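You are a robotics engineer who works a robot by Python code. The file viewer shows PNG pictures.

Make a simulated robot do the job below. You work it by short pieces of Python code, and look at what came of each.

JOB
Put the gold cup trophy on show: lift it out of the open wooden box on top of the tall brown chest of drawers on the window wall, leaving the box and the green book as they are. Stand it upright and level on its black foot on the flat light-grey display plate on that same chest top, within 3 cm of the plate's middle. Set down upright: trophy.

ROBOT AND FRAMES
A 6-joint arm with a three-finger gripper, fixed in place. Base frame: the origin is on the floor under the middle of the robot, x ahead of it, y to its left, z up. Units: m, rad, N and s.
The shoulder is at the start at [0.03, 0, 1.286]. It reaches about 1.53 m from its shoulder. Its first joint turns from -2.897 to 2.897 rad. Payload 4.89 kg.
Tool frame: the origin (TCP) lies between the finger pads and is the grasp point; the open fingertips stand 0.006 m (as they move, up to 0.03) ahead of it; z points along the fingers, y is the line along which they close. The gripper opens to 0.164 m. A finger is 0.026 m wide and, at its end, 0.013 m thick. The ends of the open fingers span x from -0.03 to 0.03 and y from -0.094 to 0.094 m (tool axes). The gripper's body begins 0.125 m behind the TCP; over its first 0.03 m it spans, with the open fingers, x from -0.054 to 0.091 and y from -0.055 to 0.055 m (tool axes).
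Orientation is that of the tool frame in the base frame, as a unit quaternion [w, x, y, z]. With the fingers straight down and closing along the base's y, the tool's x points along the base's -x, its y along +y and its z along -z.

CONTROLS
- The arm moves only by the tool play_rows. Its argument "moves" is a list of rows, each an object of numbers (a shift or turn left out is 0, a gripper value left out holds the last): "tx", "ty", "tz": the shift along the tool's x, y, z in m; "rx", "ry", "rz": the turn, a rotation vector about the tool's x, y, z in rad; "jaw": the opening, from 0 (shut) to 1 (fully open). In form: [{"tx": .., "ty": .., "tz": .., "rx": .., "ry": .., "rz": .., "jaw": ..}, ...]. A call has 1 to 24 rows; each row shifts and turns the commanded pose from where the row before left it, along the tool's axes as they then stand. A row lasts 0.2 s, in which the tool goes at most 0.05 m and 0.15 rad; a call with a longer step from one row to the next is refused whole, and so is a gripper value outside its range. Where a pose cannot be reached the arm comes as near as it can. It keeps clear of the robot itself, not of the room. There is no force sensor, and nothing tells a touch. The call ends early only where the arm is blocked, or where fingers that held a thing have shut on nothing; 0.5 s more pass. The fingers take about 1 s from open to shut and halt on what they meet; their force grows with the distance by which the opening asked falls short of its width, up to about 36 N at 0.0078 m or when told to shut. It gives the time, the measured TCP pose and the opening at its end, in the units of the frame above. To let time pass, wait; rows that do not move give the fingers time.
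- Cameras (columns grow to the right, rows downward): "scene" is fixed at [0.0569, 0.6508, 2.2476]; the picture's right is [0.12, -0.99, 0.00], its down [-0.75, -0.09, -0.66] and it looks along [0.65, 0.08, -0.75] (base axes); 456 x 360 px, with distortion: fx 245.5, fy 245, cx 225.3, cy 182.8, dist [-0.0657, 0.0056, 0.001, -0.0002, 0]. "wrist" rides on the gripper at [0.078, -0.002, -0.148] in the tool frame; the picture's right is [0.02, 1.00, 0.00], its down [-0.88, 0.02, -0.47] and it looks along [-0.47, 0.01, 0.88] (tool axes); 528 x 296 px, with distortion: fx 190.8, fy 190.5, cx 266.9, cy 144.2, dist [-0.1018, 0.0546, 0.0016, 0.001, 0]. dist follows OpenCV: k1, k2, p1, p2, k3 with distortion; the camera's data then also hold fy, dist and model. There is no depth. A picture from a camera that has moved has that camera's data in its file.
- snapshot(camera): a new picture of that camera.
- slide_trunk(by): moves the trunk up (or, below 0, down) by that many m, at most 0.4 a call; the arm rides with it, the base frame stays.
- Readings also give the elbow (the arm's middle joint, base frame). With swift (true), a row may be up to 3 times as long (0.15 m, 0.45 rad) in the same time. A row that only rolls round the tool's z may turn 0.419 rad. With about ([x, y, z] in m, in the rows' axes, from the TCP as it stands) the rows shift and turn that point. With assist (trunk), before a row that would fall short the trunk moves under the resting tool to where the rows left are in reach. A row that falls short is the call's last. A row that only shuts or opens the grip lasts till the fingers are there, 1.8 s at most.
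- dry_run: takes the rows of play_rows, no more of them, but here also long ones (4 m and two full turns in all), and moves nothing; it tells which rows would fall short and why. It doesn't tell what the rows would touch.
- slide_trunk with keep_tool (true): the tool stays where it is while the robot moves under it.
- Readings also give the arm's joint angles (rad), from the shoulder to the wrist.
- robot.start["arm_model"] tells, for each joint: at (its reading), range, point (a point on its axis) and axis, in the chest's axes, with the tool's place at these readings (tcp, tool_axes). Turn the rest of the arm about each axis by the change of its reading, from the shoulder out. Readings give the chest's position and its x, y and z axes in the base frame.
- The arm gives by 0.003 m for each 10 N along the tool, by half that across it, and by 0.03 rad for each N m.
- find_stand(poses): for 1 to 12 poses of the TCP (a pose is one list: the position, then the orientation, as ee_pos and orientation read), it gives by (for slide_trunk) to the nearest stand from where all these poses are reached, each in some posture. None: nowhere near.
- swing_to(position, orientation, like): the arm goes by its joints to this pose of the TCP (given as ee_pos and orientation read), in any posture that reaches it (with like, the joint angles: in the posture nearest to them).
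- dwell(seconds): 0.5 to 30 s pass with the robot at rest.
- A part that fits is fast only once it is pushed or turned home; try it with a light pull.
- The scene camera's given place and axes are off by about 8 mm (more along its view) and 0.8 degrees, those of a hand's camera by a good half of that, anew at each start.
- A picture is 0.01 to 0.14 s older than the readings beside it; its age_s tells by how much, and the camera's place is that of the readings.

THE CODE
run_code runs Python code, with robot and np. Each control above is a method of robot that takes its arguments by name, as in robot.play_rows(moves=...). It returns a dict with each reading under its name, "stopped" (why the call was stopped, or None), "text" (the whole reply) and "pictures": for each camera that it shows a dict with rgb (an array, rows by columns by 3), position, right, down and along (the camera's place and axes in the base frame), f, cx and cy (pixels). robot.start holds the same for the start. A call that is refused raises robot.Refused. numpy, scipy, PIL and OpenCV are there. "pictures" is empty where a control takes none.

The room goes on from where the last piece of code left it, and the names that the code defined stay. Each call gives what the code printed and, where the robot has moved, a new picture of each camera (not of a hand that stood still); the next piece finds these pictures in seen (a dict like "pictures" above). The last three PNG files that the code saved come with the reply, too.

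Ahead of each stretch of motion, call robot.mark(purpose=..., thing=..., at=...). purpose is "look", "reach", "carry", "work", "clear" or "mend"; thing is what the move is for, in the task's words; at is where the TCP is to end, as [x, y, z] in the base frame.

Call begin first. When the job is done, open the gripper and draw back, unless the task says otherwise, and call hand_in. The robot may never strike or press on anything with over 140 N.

Request:
begin()

```text
The code runs in /workdir/runs/start0.
time_s: 0.0
ee_pos: [0.5879, 0.2292, 1.7523]
orientation: [0.0, 0.0, 1.0, 0.0]
finger_gap: 0.1636
joint angles: [-0.389, -0.03, 0.0, 1.253, 0.0, 1.571, 0.389]
elbow: [0.0149, -0.0082, 1.8799]
trunk travel left (down, up): [-0.333, 0.057]
chest position: [0.0003, 0.0004, 1.2851]
chest axes: [[1.0, 0.0, 0.0], [0.0, 1.0, 0.0], [0.0, 0.0, 1.0]]
at 0 s; pictures: scene, wrist
```

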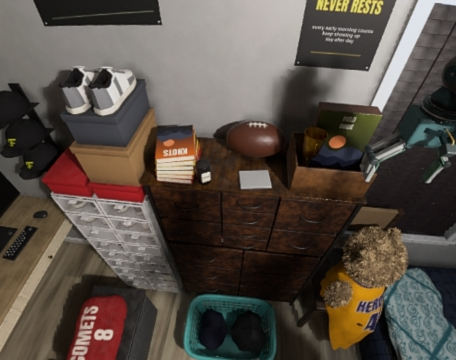

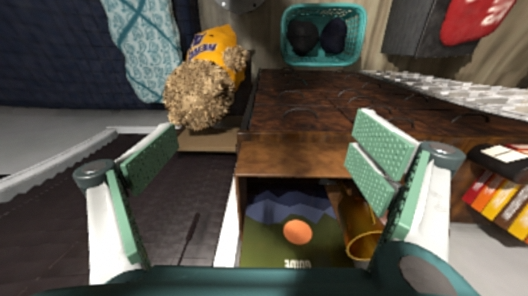

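```python
import numpy as np, cv2
from PIL import Image
s=robot.start
print({k:v for k,v in s.items() if k!='pictures'})
for c,p in s['pictures'].items():
    print(c,{k:v for k,v in p.items() if k!='rgb'})
P0=s['pictures']
def up(p,box,k,name):
    im=Image.fromarray(p['rgb']).crop(box)
    im=im.resize((im.width*k,im.height*k),Image.BICUBIC); im.save(name)
up(P0['scene'],(220,80,400,220),6,'a.png')
up(P0['wrist'],(220,110,440,296),5,'b.png')
up(P0['scene'],(0,0,456,360),3,'c.png')
```

```text
{'stopped': None, 'text': 'time_s: 0.0\nee_pos: [0.5879, 0.2292, 1.7523]\norientation: [0.0, 0.0, 1.0, 0.0]\nfinger_gap: 0.1636\njoint angles: [-0.389, -0.03, 0.0, 1.253, 0.0, 1.571, 0.389]\nelbow: [0.0149, -0.0082, 1.8799]\ntrunk travel left (down, up): [-0.333, 0.057]\nchest position: [0.0003, 0.0004, 1.2851]\nchest axes: [[1.0, 0.0, 0.0], [0.0, 1.0, 0.0], [0.0, 0.0, 1.0]]', 'time_s': 0.0, 'ee_pos': [0.5879, 0.2292, 1.7523], 'orientation': [0.0, 0.0, 1.0, 0.0], 'finger_gap': 0.1636, 'joint angles': [-0.389, -0.03, 0.0, 1.253, 0.0, 1.571, 0.389], 'elbow': [0.0149, -0.0082, 1.8799], 'trunk travel left (down, up)': [-0.333, 0.057], 'chest position': [0.0003, 0.0004, 1.2851], 'chest axes': [[1.0, 0.0, 0.0], [0.0, 1.0, 0.0], [0.0, 0.0, 1.0]], 'arm_model': {'at': [-0.38991, -0.02915, 0.0, 1.25332, 0.0, 1.5708, 0.38991], 'range': [[-2.86234, 2.86234], [-0.90757, 1.46608], [0.0, 0.0], [0.48869, 2.9147], [-2.86234, 2.86234], [-2.00713, 2.00713], [-3.00197, 3.00197]], 'point': [[0.03, 0.0, -0.178], [0.03, 0.0, 0.0], [0.0252, -0.002, 0.1778], [0.014, -0.0066, 0.5925], [0.4949, 0.191, 0.7633], [0.5874, 0.229, 0.7633], [0.5874, 0.229, 0.6983]], 'axis': [[0.0, 0.0, -1.0], [0.0, 0.0, 0.0], [0.0, 0.0, 0.0], [0.0, 0.0, 0.0], [0.925, 0.38, 0.0], [-0.38, 0.925, -0.0001], [0.0001, -0.0001, -1.0]],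 'slides': [False, False, False, False, False, False, False], 'tcp': [0.5874, 0.229, 0.4663], 'tool_axes': [[-1.0, 0.0, -0.0001], [0.0, 1.0, -0.0001], [0.0001, -0.0001, -1.0]]}}
scene {'position': array([0.0569, 0.6508, 2.2476]), 'right': array([ 0.1215, -0.9926,  0.    ]), 'down': array([-0.7461, -0.0913, -0.6595]), 'along': array([ 0.6546,  0.0801, -0.7517]), 'f': 245.5, 'cx': 225.3, 'cy': 182.8, 'fy': 245.0, 'dist': array([-0.0657,  0.0056,  0.001 , -0.0002,  0.    ]), 'model': 'radial', 'age_s': 0.06}
wrist {'position': array([0.5099, 0.2274, 1.9017]), 'right': array([-2.030e-02,  9.998e-01, -8.000e-04]), 'down': array([0.8809, 0.0182, 0.4731]), 'along': array([ 0.4731,  0.0089, -0.881 ]), 'f': 190.8, 'cx': 266.9, 'cy': 144.2, 'fy': 190.5, 'dist': array([-0.1018,  0.0546,  0.0016,  0.001 ,  0.    ]), 'model': 'radial', 'age_s': 0.033}
at 0 s; pictures: a.png, b.png, c.png
```

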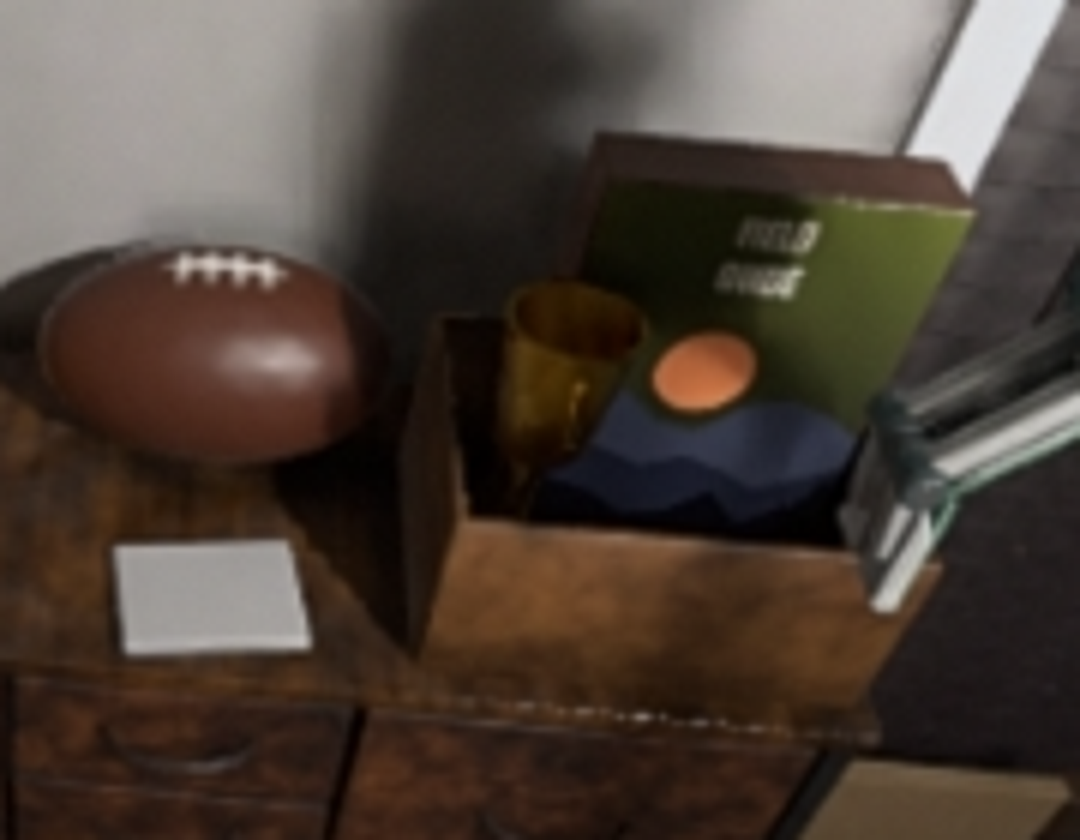

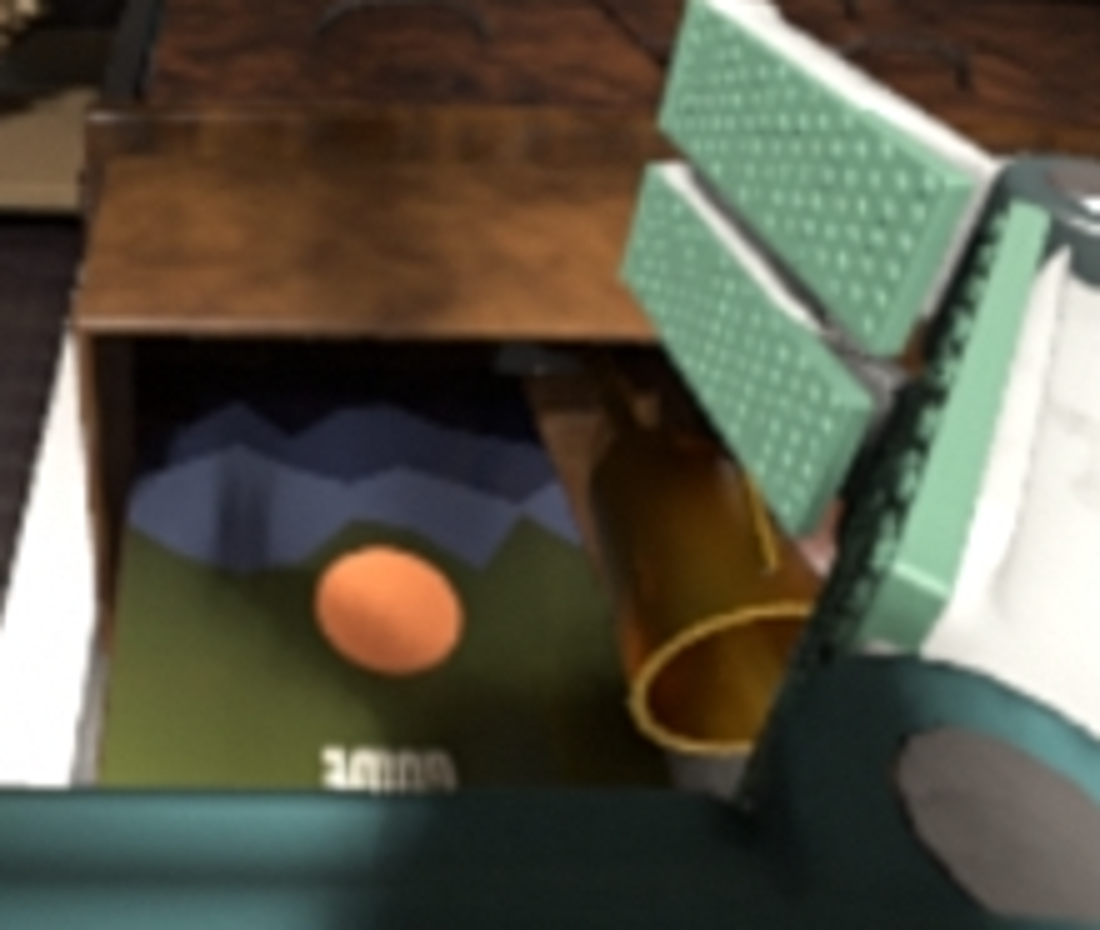

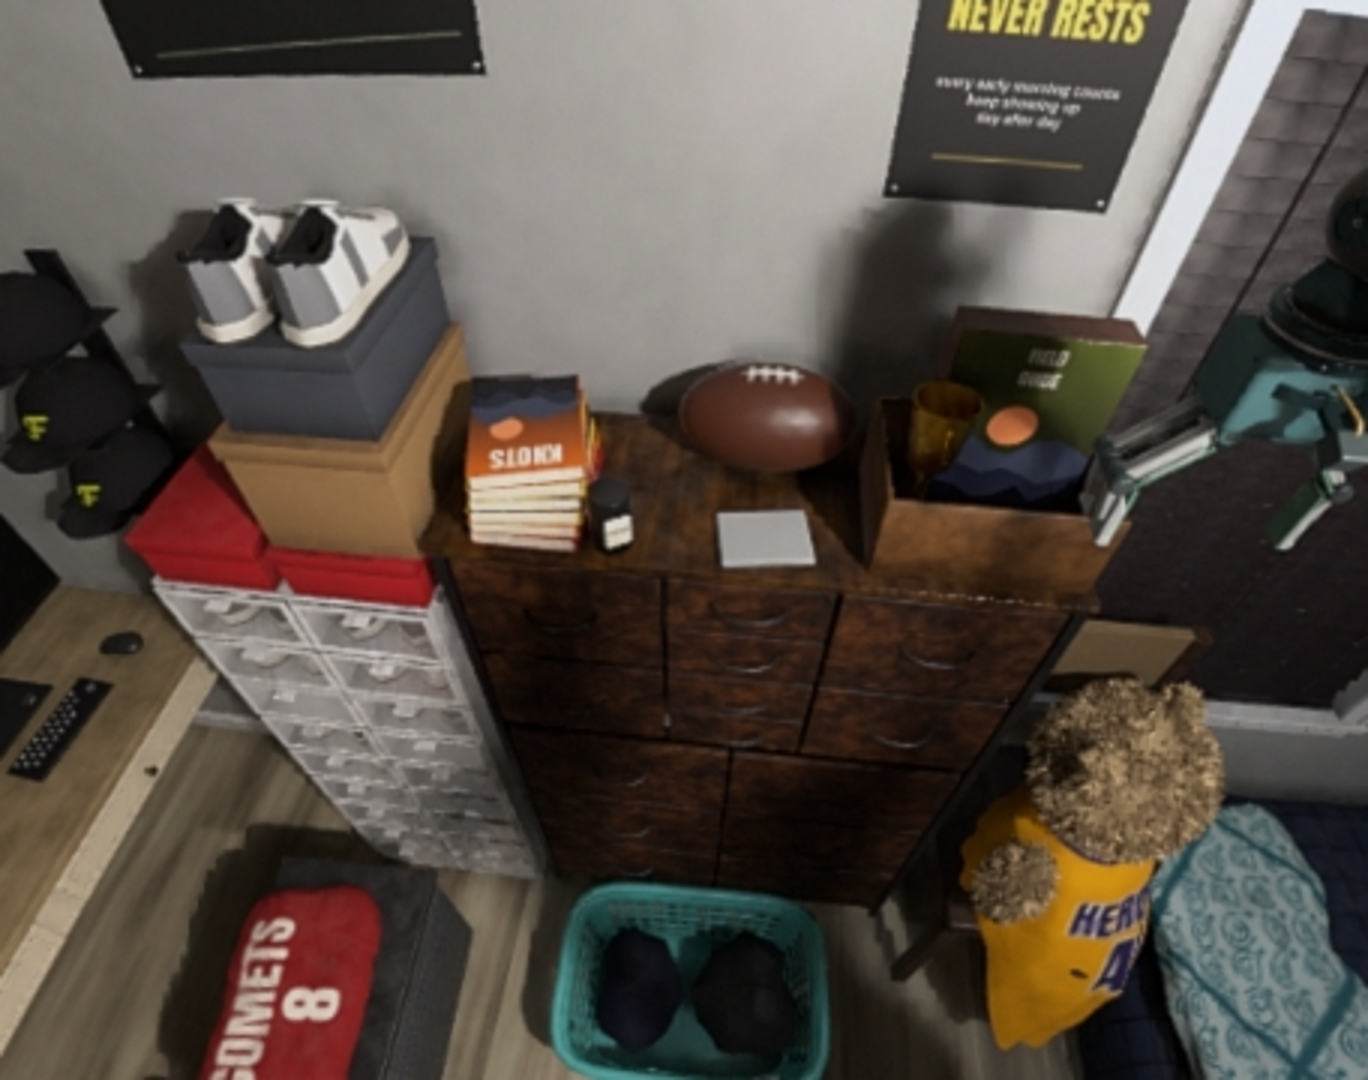

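```python
def K(p): return np.array([[p['f'],0,p['cx']],[0,p['fy'],p['cy']],[0,0,1.]])
def Rm(p):
    R=np.array([p['right'],p['down'],p['along']]); u,s,vt=np.linalg.svd(R); return u@vt
def ray(p,uv):
    n=cv2.undistortPointsIter(np.array([[uv]],float),K(p),np.array(p['dist']),None,None,(3,100,1e-9))[0,0]
    d=Rm(p).T@np.array([n[0],n[1],1]); return np.array(p['position']),d/np.linalg.norm(d)
def proj(p,X):
    X=np.atleast_2d(X).astype(float); Xc=(X-p['position'])@Rm(p).T
    return cv2.projectPoints(Xc,np.zeros(3),np.zeros(3),K(p),np.array(p['dist']))[0][:,0]
def tri(obs):
    A=np.zeros((3,3));b=np.zeros(3);rs=[ray(p,uv) for p,uv in obs]
    for o,d in rs:
        M=np.eye(3)-np.outer(d,d);A+=M;b+=M@o
    X=np.linalg.solve(A,b)
    return X.round(4),[round(float(np.linalg.norm(np.cross(X-o,d))),4) for o,d in rs]
def onz(p,uv,z):
    o,d=ray(p,uv); return (o+d*(z-o[2])/d[2]).round(4)
S=lambda x,y:(220+x/6-.5,80+y/6-.5)
W=lambda x,y:(220+x/5-.5,110+y/5-.5)
sc,wr=P0['scene'],P0['wrist']
for n,a,b in [('sun',(704,371),(389,610)),('boxFRtop',(940,568),(75,322)),('boxFRbot',(855,712),(103,160)),('chestFR',(880,742),(88,117)),('rim',(577,320),(750,678))]:
    print(n,tri([(sc,S(*a)),(wr,W(*b))]))
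def upg(p,box,k,name,g=0.55):
    a=(255*(p['rgb']/255.)**g).astype(np.uint8)
    im=Image.fromarray(a).crop(box)
    im=im.resize((im.width*k,im.height*k),Image.BICUBIC); im.save(name)
upg(sc,(280,110,350,190),14,'a.png')
upg(wr,(300,165,400,280),10,'b.png')
```

```text
sun (array([0.8682, 0.3006, 1.6321]), [0.001, 0.001])
boxFRtop (array([0.7373, 0.1668, 1.5987]), [0.003, 0.003])
boxFRbot (array([0.7433, 0.1576, 1.447 ]), [0.0042, 0.0042])
chestFR (array([0.7141, 0.151 , 1.4532]), [0.0054, 0.0054])
rim (array([0.8114, 0.4114, 1.7039]), [0.0001, 0.0001])
at 0 s; pictures: a.png, b.png
```

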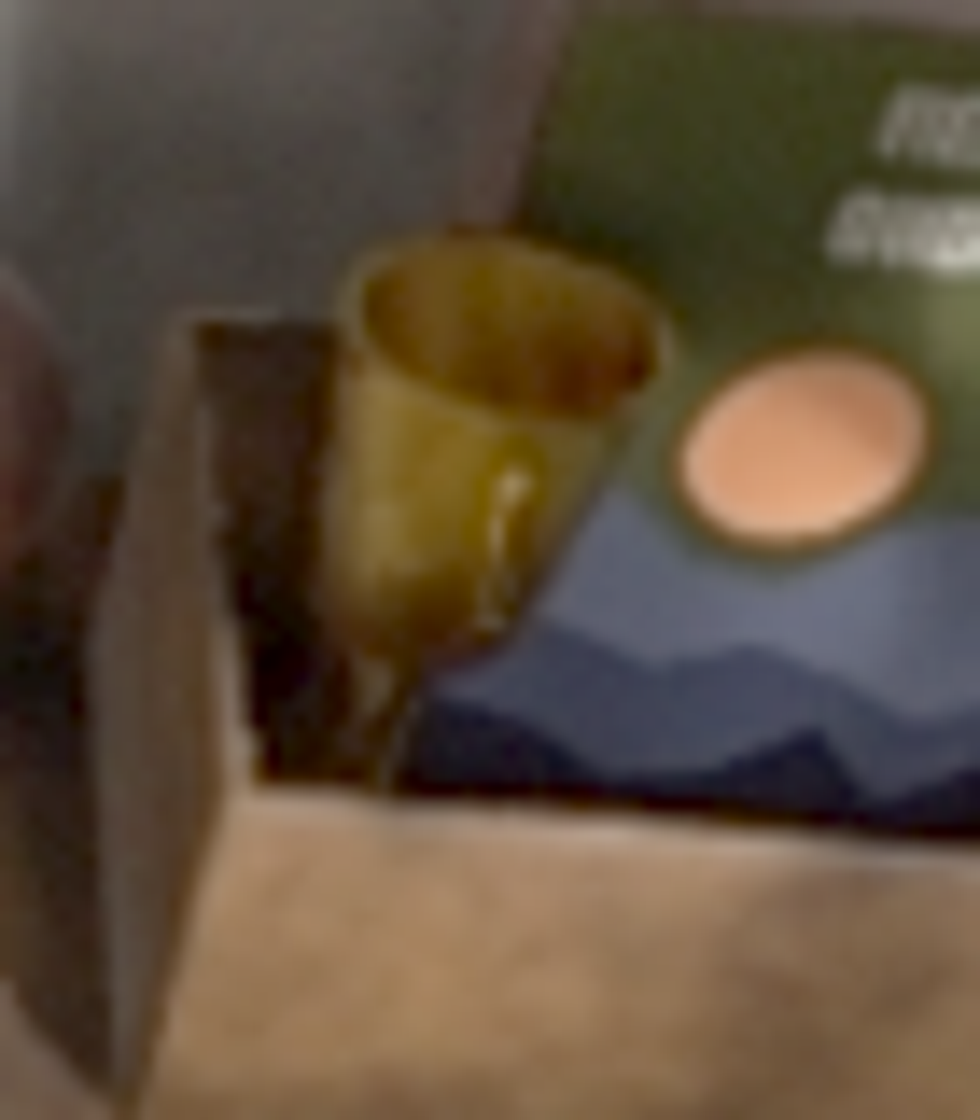

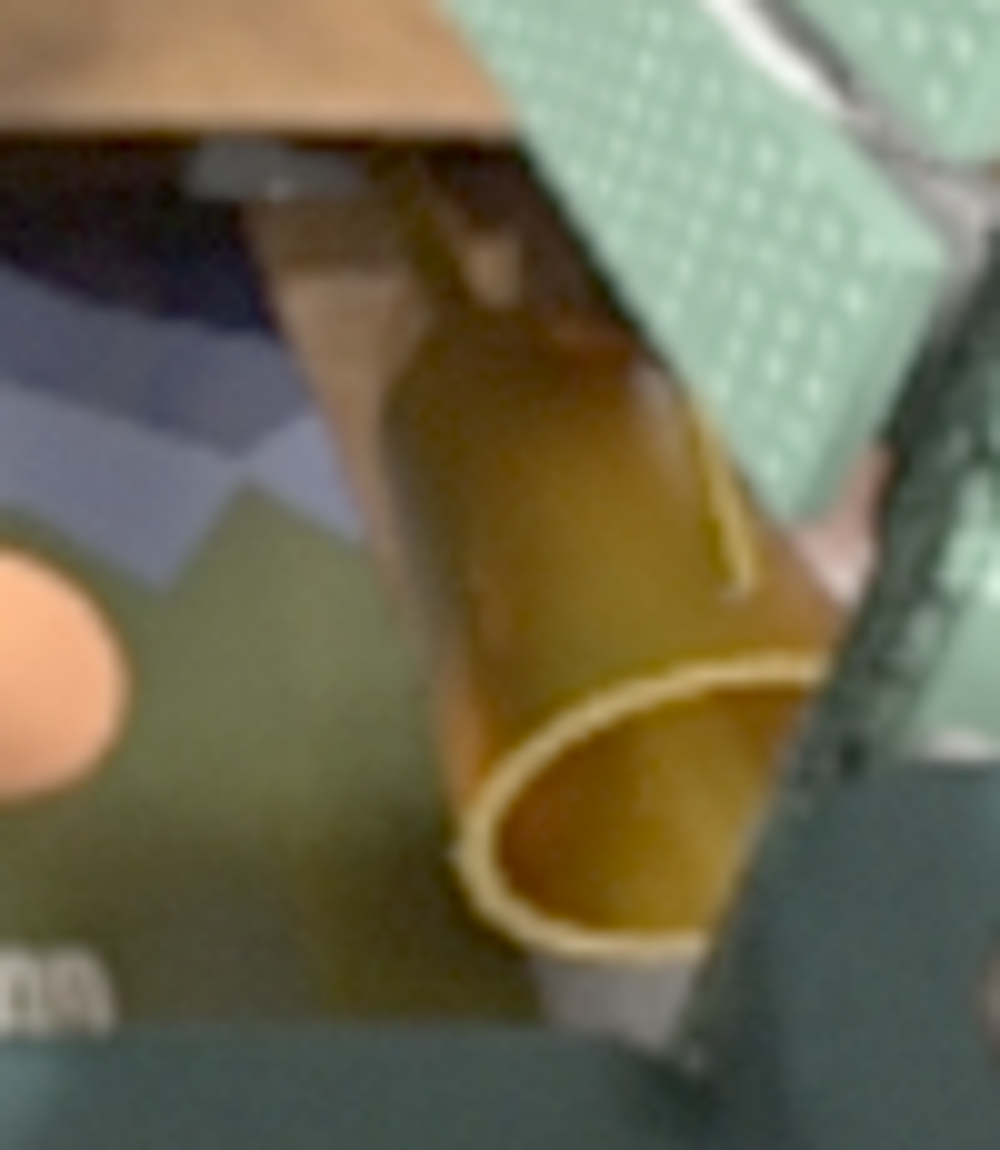

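```python
S2=lambda x,y:(280+x/14-.5,110+y/14-.5)
W2=lambda x,y:(300+x/10-.5,165+y/10-.5)
for z in (1.70,):
    print([onz(sc,S2(*q),z) for q in [(352,300),(400,250),(480,235),(600,270),(668,340),(630,400),(550,420),(430,390)]])
    print([onz(wr,W2(*q),z) for q in [(820,668),(700,678),(570,730),(480,840),(520,915),(620,945),(700,945)]])
print('handle top',tri([(sc,S2(512,482)),(wr,W2(742,585))]))
print('cup bottom/stem',tri([(sc,S2(395,665)),(wr,W2(465,310))]))
for n,q in [('FLtop',(460,515)),('BLtop',(438,315)),('FRtop',(940,568))]: print(n,onz(sc,S(*q),1.598))
for n,q in [('FLbot',(418,665)),('p1',(113,545)),('p2',(290,540)),('p3',(312,645)),('p4',(125,650)),('chest front',(0,672)),('cf',(360,700))]: print(n,onz(sc,S(*q),1.45))
print('GUIDE',tri([(sc,S(760,280)),(wr,W(390,772))]))
print('peak',tri([(sc,S(622,388)),(wr,W(562,480))]))
def onx(p,uv,x):
    o,d=ray(p,uv); return (o+d*(x-o[0])/d[0]).round(4)
for x in (0.88,0.9,0.92): print(onx(sc,S(610,180),x),onx(sc,S(975,210),x))
def circ(c,r,n=60,R=np.eye(3)):
    t=np.linspace(0,2*np.pi,n); return np.array(c)+(R@np.array([r*np.cos(t),r*np.sin(t),0*t])).T
def ov(p,box,k,name,curves,g=0.55):
    a=(255*(p['rgb']/255.)**g).astype(np.uint8)
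    im=Image.fromarray(a).crop(box); im=np.array(im.resize((im.width*k,im.height*k),Image.BICUBIC))
    for c in curves:
        uv=(proj(p,c)+.5-np.array(box[:2]))*k
        cv2.polylines(im,[uv.round().astype(np.int32)],False,(0,255,255),1,cv2.LINE_AA)
    Image.fromarray(im).save(name)
c=np.array([0.8114,0.4114])
cur=[circ([*c,1.704],0.04),circ([*c,1.615],0.03),np.array([[*c,1.45],[*c,1.704]])]
ov(sc,(280,110,350,190),12,'a.png',cur); ov(wr,(300,165,400,280),9,'b.png',cur)
```

```text
[array([0.823 , 0.4494, 1.7   ]), array([0.8474, 0.4342, 1.7   ]), array([0.8574, 0.4116, 1.7   ]), array([0.8459, 0.3811, 1.7   ]), array([0.8171, 0.3675, 1.7   ]), array([0.7899, 0.3815, 1.7   ]), array([0.7787, 0.4034, 1.7   ]), array([0.7869, 0.4329, 1.7   ])]
[array([0.7797, 0.4245, 1.7   ]), array([0.7821, 0.4045, 1.7   ]), array([0.7956, 0.3857, 1.7   ]), array([0.8267, 0.3775, 1.7   ]), array([0.85  , 0.3907, 1.7   ]), array([0.8599, 0.4123, 1.7   ]), array([0.86  , 0.4277, 1.7   ])]
handle top (array([0.7676, 0.4116, 1.6904]), [0.002, 0.002])
cup bottom/stem (array([0.8083, 0.4117, 1.5856]), [0.001, 0.001])
FLtop [0.7426 0.4648 1.598 ]
BLtop [0.9505 0.4658 1.598 ]
FRtop [0.7341 0.1663 1.598 ]
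FLbot [0.7423 0.4626 1.45  ]
p1 [0.8333 0.6864 1.45  ]
p2 [0.8551 0.5535 1.45  ]
p3 [0.7518 0.5372 1.45  ]
p4 [0.731 0.669 1.45 ]
chest front [0.7003 0.754  1.45  ]
cf [0.7056 0.5042 1.45  ]
GUIDE (array([0.8654, 0.2907, 1.7065]), [0.0008, 0.0008])
peak (array([0.8047, 0.3663, 1.6401]), [0.0162, 0.0162])
[0.88   0.3974 1.7602] [0.88   0.1753 1.7617]
[0.9    0.3912 1.7483] [0.9    0.1637 1.7499]
[0.92   0.3851 1.7365] [0.92   0.1522 1.7381]
at 0 s; pictures: a.png, b.png
```

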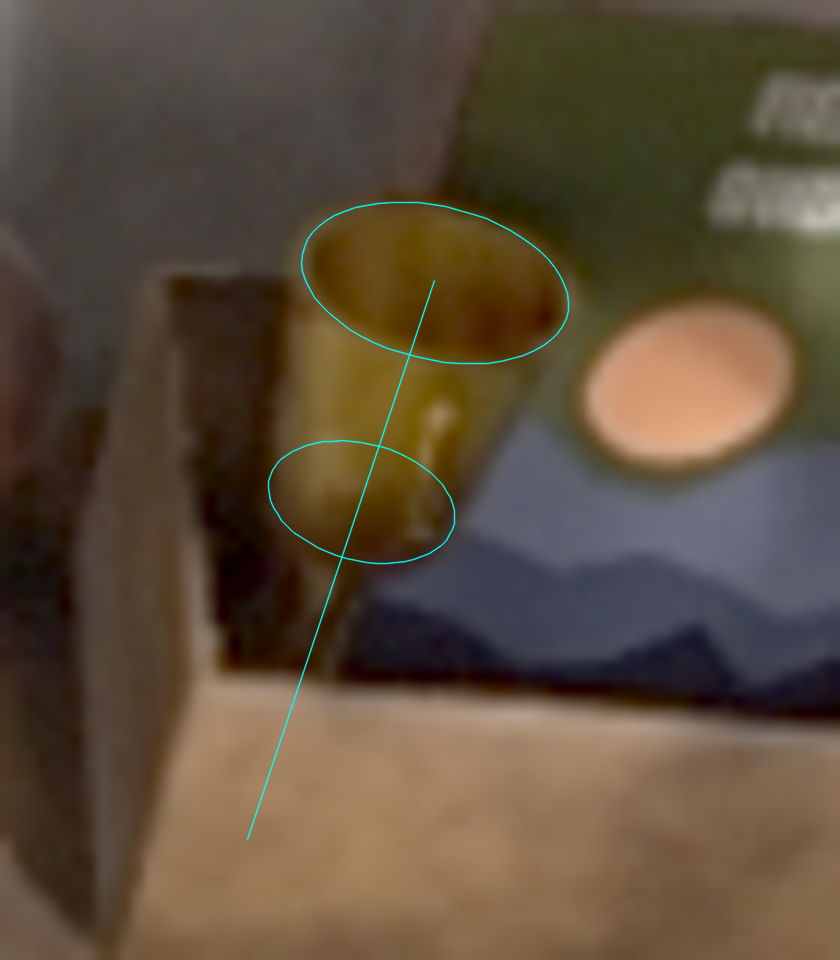

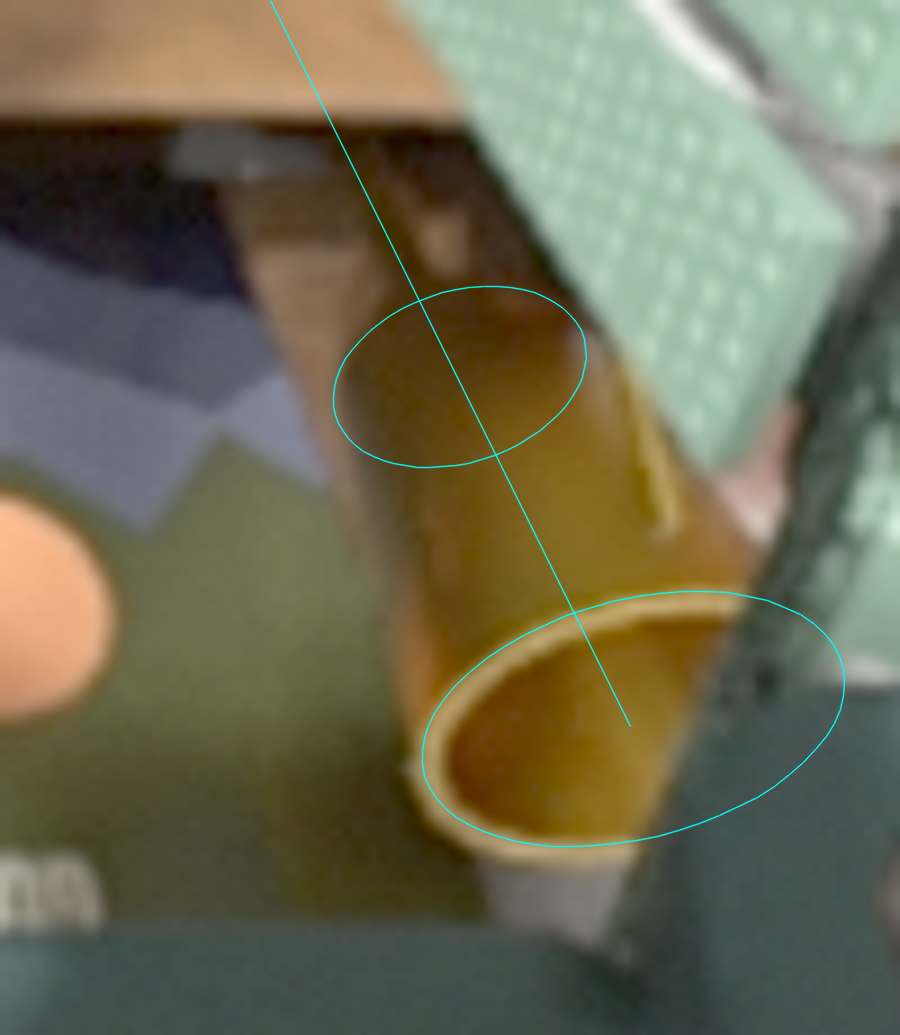

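```python
from scipy.spatial.transform import Rotation as Rot, Slerp
def q2R(q): return Rot.from_quat([q[1],q[2],q[3],q[0]])
Rdown=q2R([0,0,1,0])
def ori(pitch,yaw=0,roll=0):
    return Rot.from_euler('z',yaw,degrees=True)*Rot.from_euler('x',roll,degrees=True)*Rot.from_euler('y',-(90-pitch),degrees=True)*Rdown
print(ori(40).as_matrix().round(2))
cmd=[np.array(s['ee_pos']),q2R(s['orientation'])]
def mkrows(poses,start=None,jaws=None):
    p,R=start or cmd; rows=[]
    for i,(p2,R2) in enumerate(poses):
        t=R.inv().apply(np.array(p2)-p); r=(R.inv()*R2).as_rotvec()
        d=dict(zip(['tx','ty','tz','rx','ry','rz'],map(float,[*t,*r])))
        if jaws is not None and jaws[i] is not None: d['jaw']=float(jaws[i])
        rows.append(d); p,R=np.array(p2),R2
    return rows
plan=[([0.70,0.411,1.745],ori(58)),([0.812,0.411,1.665],ori(35)),([0.808,0.411,1.86],ori(35)),([0.793,0.611,1.86],ori(35,9)),([0.793,0.611,1.665],ori(35,9)),([0.66,0.59,1.76],ori(35,9))]
print(robot.dry_run(moves=mkrows(plan))['text'])
```

```text
[[-0.64  0.    0.77]
 [ 0.    1.    0.  ]
 [-0.77  0.   -0.64]]
every row is in reach
at 0 s; pictures: scene, wrist
```

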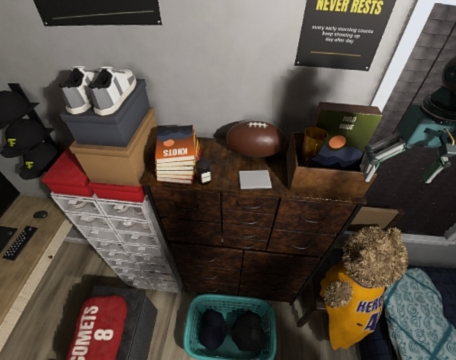

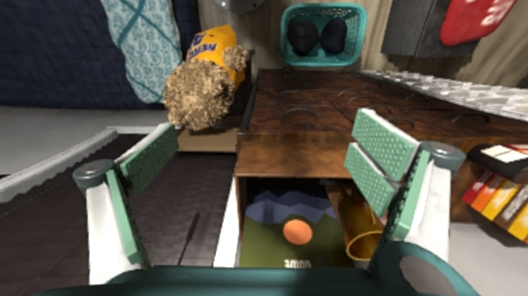

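```python
def ease(n):
    t=np.arange(1,n+1)/n; return 0.5*t+0.5*(3*t**2-2*t**3)
def line(p2,R2,n):
    p,R=cmd; sl=Slerp([0,1],Rot.concatenate([R,R2]))
    return [(p+(np.array(p2)-p)*u,sl(min(u,1))) for u in ease(n)]
def play(poses,jaws=None):
    r=robot.play_rows(moves=mkrows(poses,jaws=jaws))
    cmd[0],cmd[1]=np.array(poses[-1][0]),poses[-1][1]
    print(r['text']); print('stopped',r['stopped'],'err',(np.array(r['ee_pos'])-cmd[0]).round(4),(q2R(r['orientation'])*cmd[1].inv()).as_rotvec().round(4))
    return r
robot.mark(purpose='reach',thing='gold cup trophy',at=[0.812,0.411,1.665])
r=play(line([0.715,0.411,1.74],ori(57),7))
```

```text
time_s: 2.0
ee_pos: [0.7123, 0.4113, 1.7398]
orientation: [0.281, 0.0, 0.96, -0.002]
finger_gap: 0.1636
joint angles: [-0.667, 0.051, 0.0, 1.365, -0.379, 1.134, 0.75]
elbow: [0.0533, 0.0197, 1.8768]
joints allow a turn about the tool's z of: [2.269, -3.665]
trunk travel left (down, up): [-0.333, 0.057]
chest position: [0.0004, 0.0005, 1.2851]
chest axes: [[1.0, 0.0001, -0.0001], [-0.0001, 1.0, -0.0001], [0.0001, 0.0001, 1.0]]
stopped None err [-0.0027  0.0003 -0.0002] [-0.0038  0.0065 -0.0011]
at 2 s; pictures: scene, wrist
```

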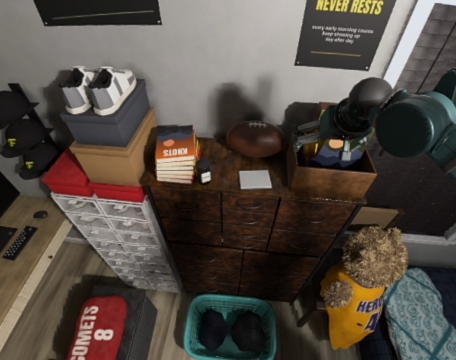

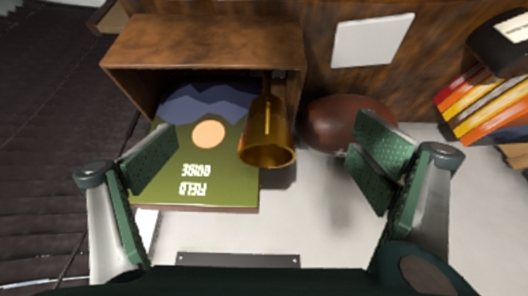

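```python
P1=dict(seen); w1=P1['wrist']
print({k:v for k,v in w1.items() if k!='rgb'})
ov(w1,(215,55,325,180),9,'a.png',cur)
upg(w1,(280,0,430,90),8,'b.png',0.8)
upg(w1,(80,0,320,225),5,'c.png',0.7)
```

```text
{'position': array([0.5678, 0.4104, 1.8228]), 'right': array([-0.019 ,  0.9997, -0.014 ]), 'down': array([0.4855, 0.0215, 0.8739]), 'along': array([ 0.874 ,  0.0099, -0.4858]), 'f': 190.8, 'cx': 266.9, 'cy': 144.2, 'fy': 190.5, 'dist': array([-0.1018,  0.0546,  0.0016,  0.001 ,  0.    ]), 'model': 'radial', 'age_s': 0.026}
at 2 s; pictures: a.png, b.png, c.png
```

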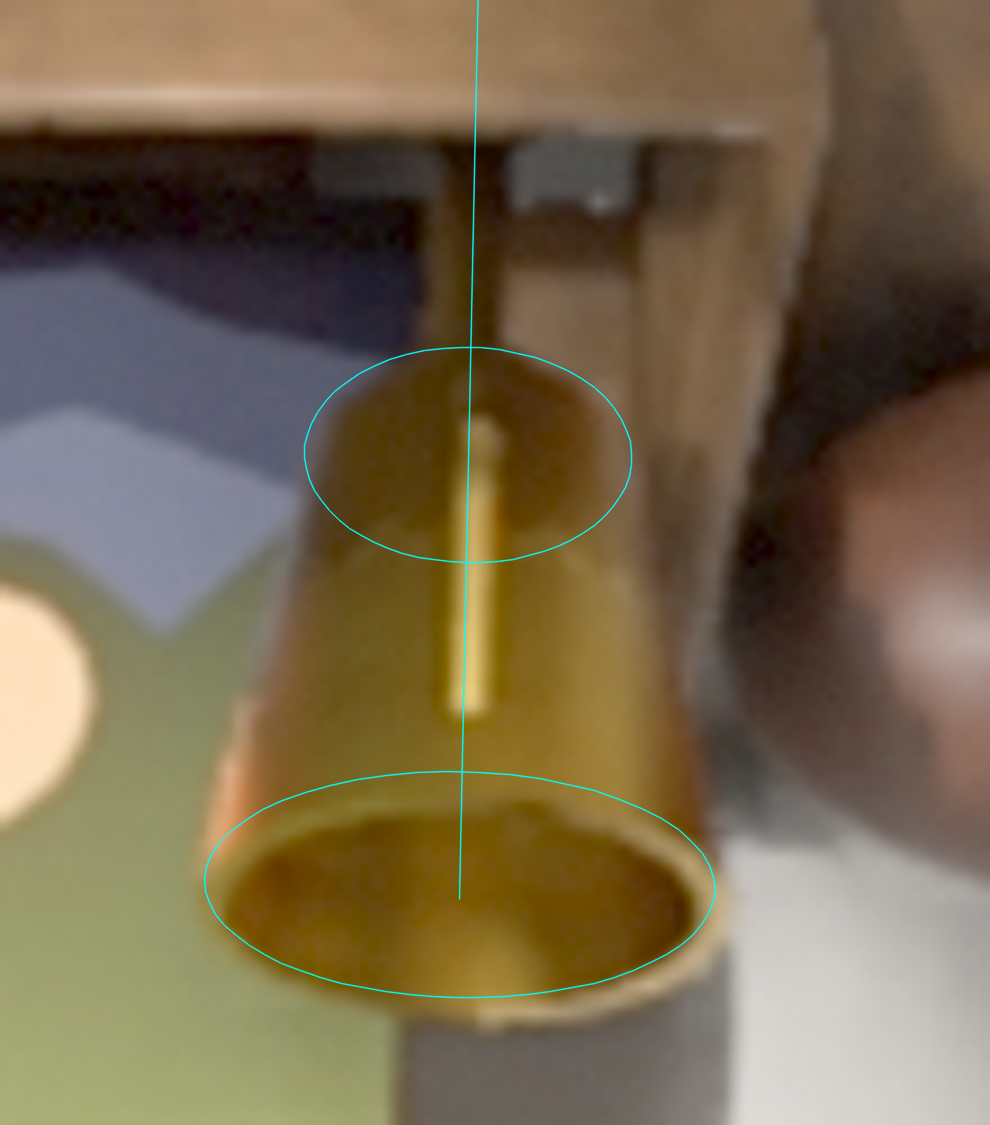

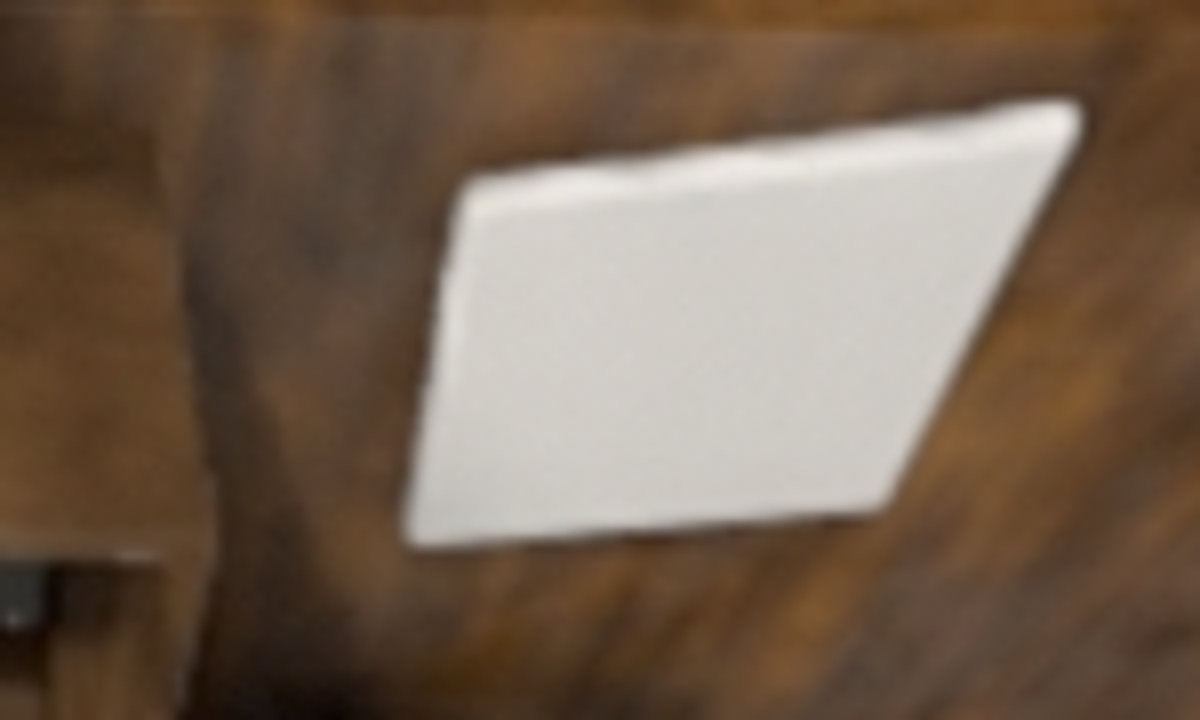

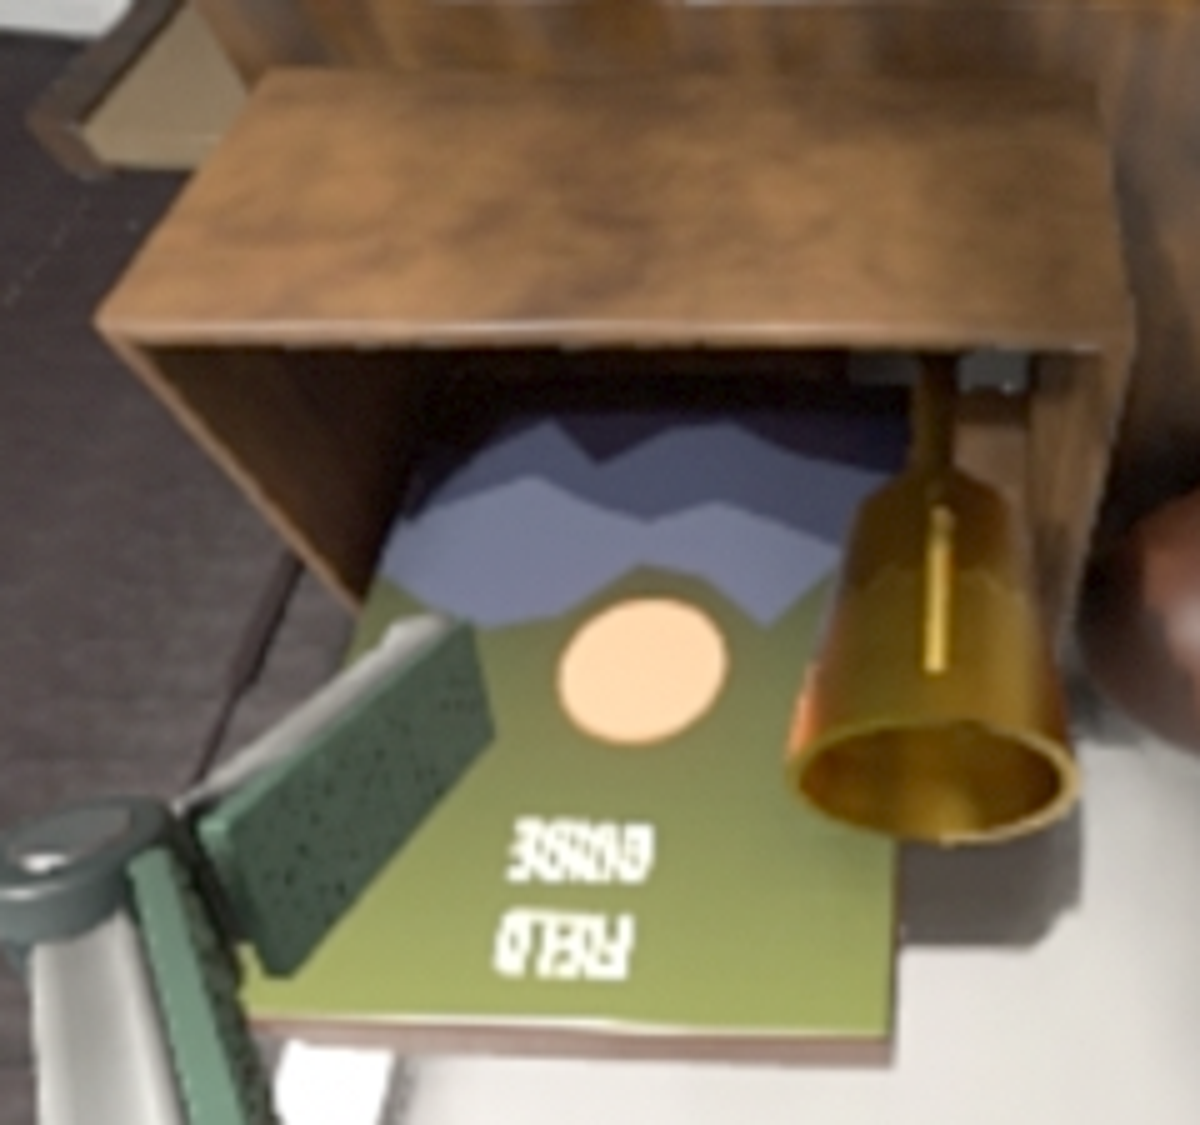

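```python
from scipy.optimize import least_squares
C=lambda x,y:(80+x/5-.5,y/5-.5)
B=lambda x,y:(280+x/8-.5,y/8-.5)
A=lambda x,y:(215+x/9-.5,55+y/9-.5)
views={'s':(sc,0),'w0':(wr,1),'w1':(w1,1)}
F={'sun':{'s':S(704,371),'w0':W(389,610),'w1':C(643,671)},
'FRtop':{'s':S(942,568),'w0':W(73,320),'w1':C(96,320)},
'FRbot':{'w0':W(103,160),'w1':C(270,70)},
'FLtop':{'s':S(458,520),'w1':C(1132,332)},
'GUIDE':{'s':S(760,280),'w1':C(581,850)},
'FIELD':{'s':S(778,235),'w1':C(565,943)},
'bookTL':{'s':S(610,180),'w1':C(890,1032)},
'm1':{'w0':W(240,402),'w1':C(553,420)},'m2':{'w0':W(240,447),'w1':C(532,476)},'m3':{'w0':W(483,567),'w1':C(768,628),'s':S(622,388)},
'm4':{'w0':W(290,437),'w1':C(597,464)},'m5':{'w0':W(400,465),'w1':C(717,501)},
'pFarL':{'s':S(113,545),'w1':B(885,510)},'pFarR':{'s':S(290,540),'w1':B(405,547)},
'pNearRb':{'s':S(313,650),'w1':B(465,178)},'pNearLb':{'s':S(125,656),'w1':B(1072,95)}}
def corr(p,e):
    R=Rm(p); R2=Rot.from_rotvec(e[3:]).as_matrix()@R
    q=dict(p); q['position']=p['position']+R.T@e[:3]; q['right'],q['down'],q['along']=R2; return q
names=list(F)
X0=np.array([tri([(views[v][0],uv) for v,uv in F[n].items()])[0] for n in names])
sig=np.array([.006,.006,.01,.01,.01,.01,.004,.004,.005,.006,.006,.006])
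def res(x):
    E=x[:12].reshape(2,6); X=x[12:].reshape(-1,3); V={k:corr(p,E[i]) for k,(p,i) in views.items()}
    o=[x[:12]/sig]
    for n,Xi in zip(names,X):
        for v,uv in F[n].items(): o.append((proj(V[v],Xi)[0]-uv)/0.4)
    D=dict(zip(names,X))
    o.append(np.array([D['pFarL'][2]-D['pFarR'][2],D['pNearRb'][2]-D['pNearLb'][2],D['pNearRb'][2]-D['FRbot'][2],D['FRtop'][2]-D['FLtop'][2],*(D['FRtop'][:2]-D['FRbot'][:2])])/0.001)
    return np.concatenate(o)
sol=least_squares(res,np.r_[np.zeros(12),X0.ravel()],loss='soft_l1',x_scale=0.01)
E=sol.x[:12].reshape(2,6); print(E.round(4),sol.cost)
D=dict(zip(names,sol.x[12:].reshape(-1,3)))
for n,a in zip(names,X0): print(n,a,D[n].round(4))
V={k:corr(p,E[i]) for k,(p,i) in views.items()}
rimpts={'w1':[A(*q) for q in [(200,890),(260,975),(400,1018),(490,1028),(600,1013),(700,968),(730,905)]],
'w0':[W2(*q) for q in [(820,655),(700,665),(560,720),(463,840),(510,928),(620,958),(700,957)]],
's':[S2(*q) for q in [(338,300),(392,243),(480,228),(603,260),(678,340)]]}
def rr(x): return np.array([np.linalg.norm((lambda o,d:o+d*(x[2]-o[2])/d[2])(*ray(V[v],uv))[:2]-x[:2])-x[3] for v in rimpts for uv in rimpts[v]])
f=least_squares(rr,[.81,.41,1.7,.04]); print(f.x.round(4),f.fun.round(4))
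c=f.x[:2]
# profile from silhouette
def prof(p,uv):
    o,d=ray(p,uv); t=np.dot(c-o[:2],d[:2])/np.dot(d[:2],d[:2]); X=o+t*d; return round(X[2],4),round(np.linalg.norm(X[:2]-c),4)
print([prof(V['w1'],A(*q)) for q in [(205,840),(236,715),(270,600),(298,495),(322,420),(370,370),(418,340),(425,200)]])
print([prof(V['w1'],A(*q)) for q in [(718,840),(688,700),(650,520),(625,430),(570,375),(505,340),(505,200)]])
```

```text
[[-0.0002 -0.0003  0.0032 -0.0041  0.0015  0.0001]
 [-0.0001 -0.0001 -0.0053  0.0002 -0.0052 -0.001 ]] 8.175737340898447
sun [0.8696 0.3013 1.6325] [0.8707 0.3033 1.6341]
FRtop [0.7436 0.1637 1.5931] [0.7421 0.1667 1.5963]
FRbot [0.7479 0.1597 1.4481] [0.7419 0.1659 1.4572]
FLtop [0.7441 0.4656 1.5941] [0.7415 0.4679 1.5963]
GUIDE [0.8606 0.295  1.7107] [0.8721 0.2924 1.7066]
FIELD [0.8663 0.2934 1.7404] [0.8735 0.2925 1.7392]
bookTL [0.8723 0.4002 1.7644] [0.8779 0.4017 1.7645]
m1 [0.8734 0.2362 1.4969] [0.8703 0.2385 1.4999]
m2 [0.8711 0.236  1.5339] [0.8682 0.2382 1.5368]
m3 [0.8711 0.3478 1.61  ] [0.8694 0.3497 1.6135]
m4 [0.8723 0.2627 1.5251] [0.8693 0.265  1.5282]
m5 [0.8722 0.3186 1.5455] [0.8691 0.3208 1.5488]
pFarL [0.8308 0.6869 1.4571] [0.826  0.6885 1.4642]
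pFarR [0.8511 0.5551 1.4578] [0.8467 0.5576 1.4642]
pNearRb [0.7492 0.5386 1.4529] [0.7469 0.5423 1.4574]
pNearLb [0.7302 0.6699 1.4489] [0.7254 0.6708 1.4573]
[0.8115 0.4146 1.7091 0.0425] [ 0.0009 -0.0013 -0.0016  0.0009 -0.0001 -0.0011 -0.0013  0.0006 -0.0001
 -0.0002 -0.0004  0.0002  0.0013  0.0027  0.0015 -0.0013 -0.0011 -0.0001
  0.0005]
[(np.float64(1.6979), np.float64(0.0431)), (np.float64(1.6738), np.float64(0.04)), (np.float64(1.6493), np.float64(0.036)), (np.float64(1.625), np.float64(0.0326)), (np.float64(1.6061), np.float64(0.0293)), (np.float64(1.5917), np.float64(0.0208)), (np.float64(1.5825), np.float64(0.0117)), (np.float64(1.5421), np.float64(0.0114))]
[(np.float64(1.6963), np.float64(0.0399)), (np.float64(1.6691), np.float64(0.0365)), (np.float64(1.6297), np.float64(0.0318)), (np.float64(1.6075), np.float64(0.028)), (np.float64(1.592), np.float64(0.018)), (np.float64(1.5818), np.float64(0.0054)), (np.float64(1.5414), np.float64(0.0054))]
at 2 s; pictures: none, as the robot has not moved
```

```python
G=np.array([0.821,0.4105,1.668]); RG=ori(30,0,-7.5)
ps=line(G,RG,6)
print(robot.dry_run(moves=mkrows(ps))['text'])
robot.mark(purpose='reach',thing='gold cup trophy',at=G.tolist())
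r=play(ps,jaws=[0.97,0.93,0.88,0.83,0.78,0.75])
```

```text
every row is in reach
time_s: 3.8
ee_pos: [0.8185, 0.4113, 1.6665]
orientation: [0.499, -0.035, 0.864, -0.056]
finger_gap: 0.1228
joint angles: [-0.681, 0.068, 0.0, 1.688, -0.878, 0.883, 0.934]
elbow: [0.0599, 0.0236, 1.8775]
joints allow a turn about the tool's z of: [1.92, -3.84]
trunk travel left (down, up): [-0.333, 0.057]
chest position: [-0.0, 0.0002, 1.2851]
chest axes: [[1.0, 0.0, 0.0003], [0.0, 1.0, 0.0001], [-0.0003, -0.0001, 1.0]]
stopped None err [-0.0025  0.0008 -0.0015] [-0.0012  0.      0.0046]
at 4 s; pictures: scene, wrist
```

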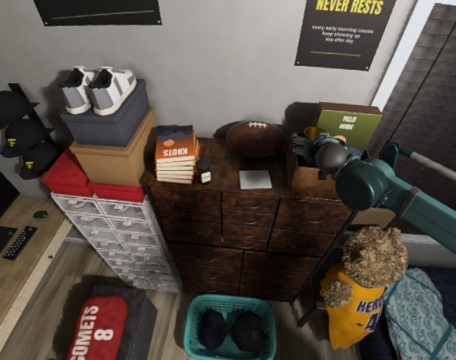

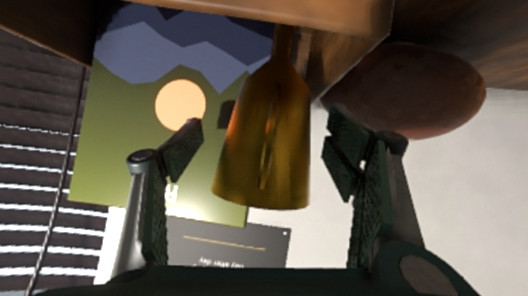

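```python
P2=dict(seen); w2=corr(P2['wrist'],E[1])
c=np.array([0.8115,0.4135])
def model(c0,R=np.eye(3)):
    # c0: rim centre
    ax=R[:,2]
    return [circ(c0,0.0425,R=R),circ(c0-ax*0.102,0.0287,R=R),np.array([c0-ax*t for t in np.linspace(0,0.16,10)])]
ov(w2,(120,0,420,240),4,'a.png',model(np.array([*c,1.709]))+[circ(D['sun'],0.001)])
```

```text
at 4 s; pictures: a.png
```

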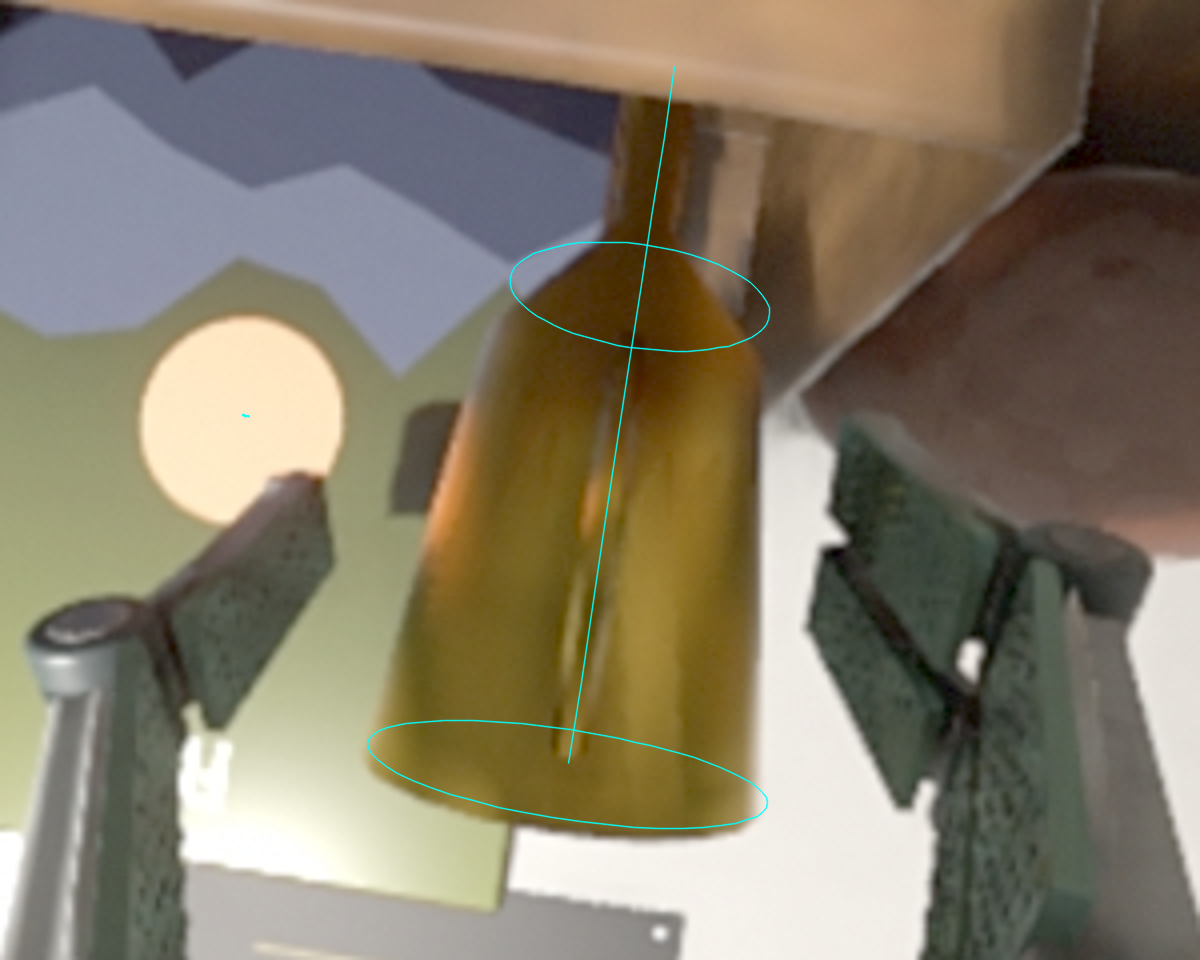

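```python
robot.mark(purpose='reach',thing='gold cup trophy',at=G.tolist())
r=robot.play_rows(moves=[{'jaw':0.0}]); print(r['text'],r['stopped'])
p=robot.snapshot(camera='wrist')['pictures']['wrist']; w3=corr(p,E[1])
ov(w3,(120,0,420,240),4,'a.png',model(np.array([*c,1.709]))+[circ(D['sun'],0.001)])
```

```text
time_s: 5.8
ee_pos: [0.8195, 0.4105, 1.6675]
orientation: [0.499, -0.034, 0.864, -0.054]
finger_gap: 0.0752
joint angles: [-0.679, 0.068, 0.0, 1.688, -0.874, 0.88, 0.934]
elbow: [0.0599, 0.0236, 1.8775]
joints allow a turn about the tool's z of: [1.92, -3.84]
trunk travel left (down, up): [-0.333, 0.057]
chest position: [0.0003, 0.0004, 1.285]
chest axes: [[1.0, 0.0, 0.0], [0.0, 1.0, 0.0], [0.0, 0.0, 1.0]] None
at 6 s; pictures: scene, wrist, a.png
```

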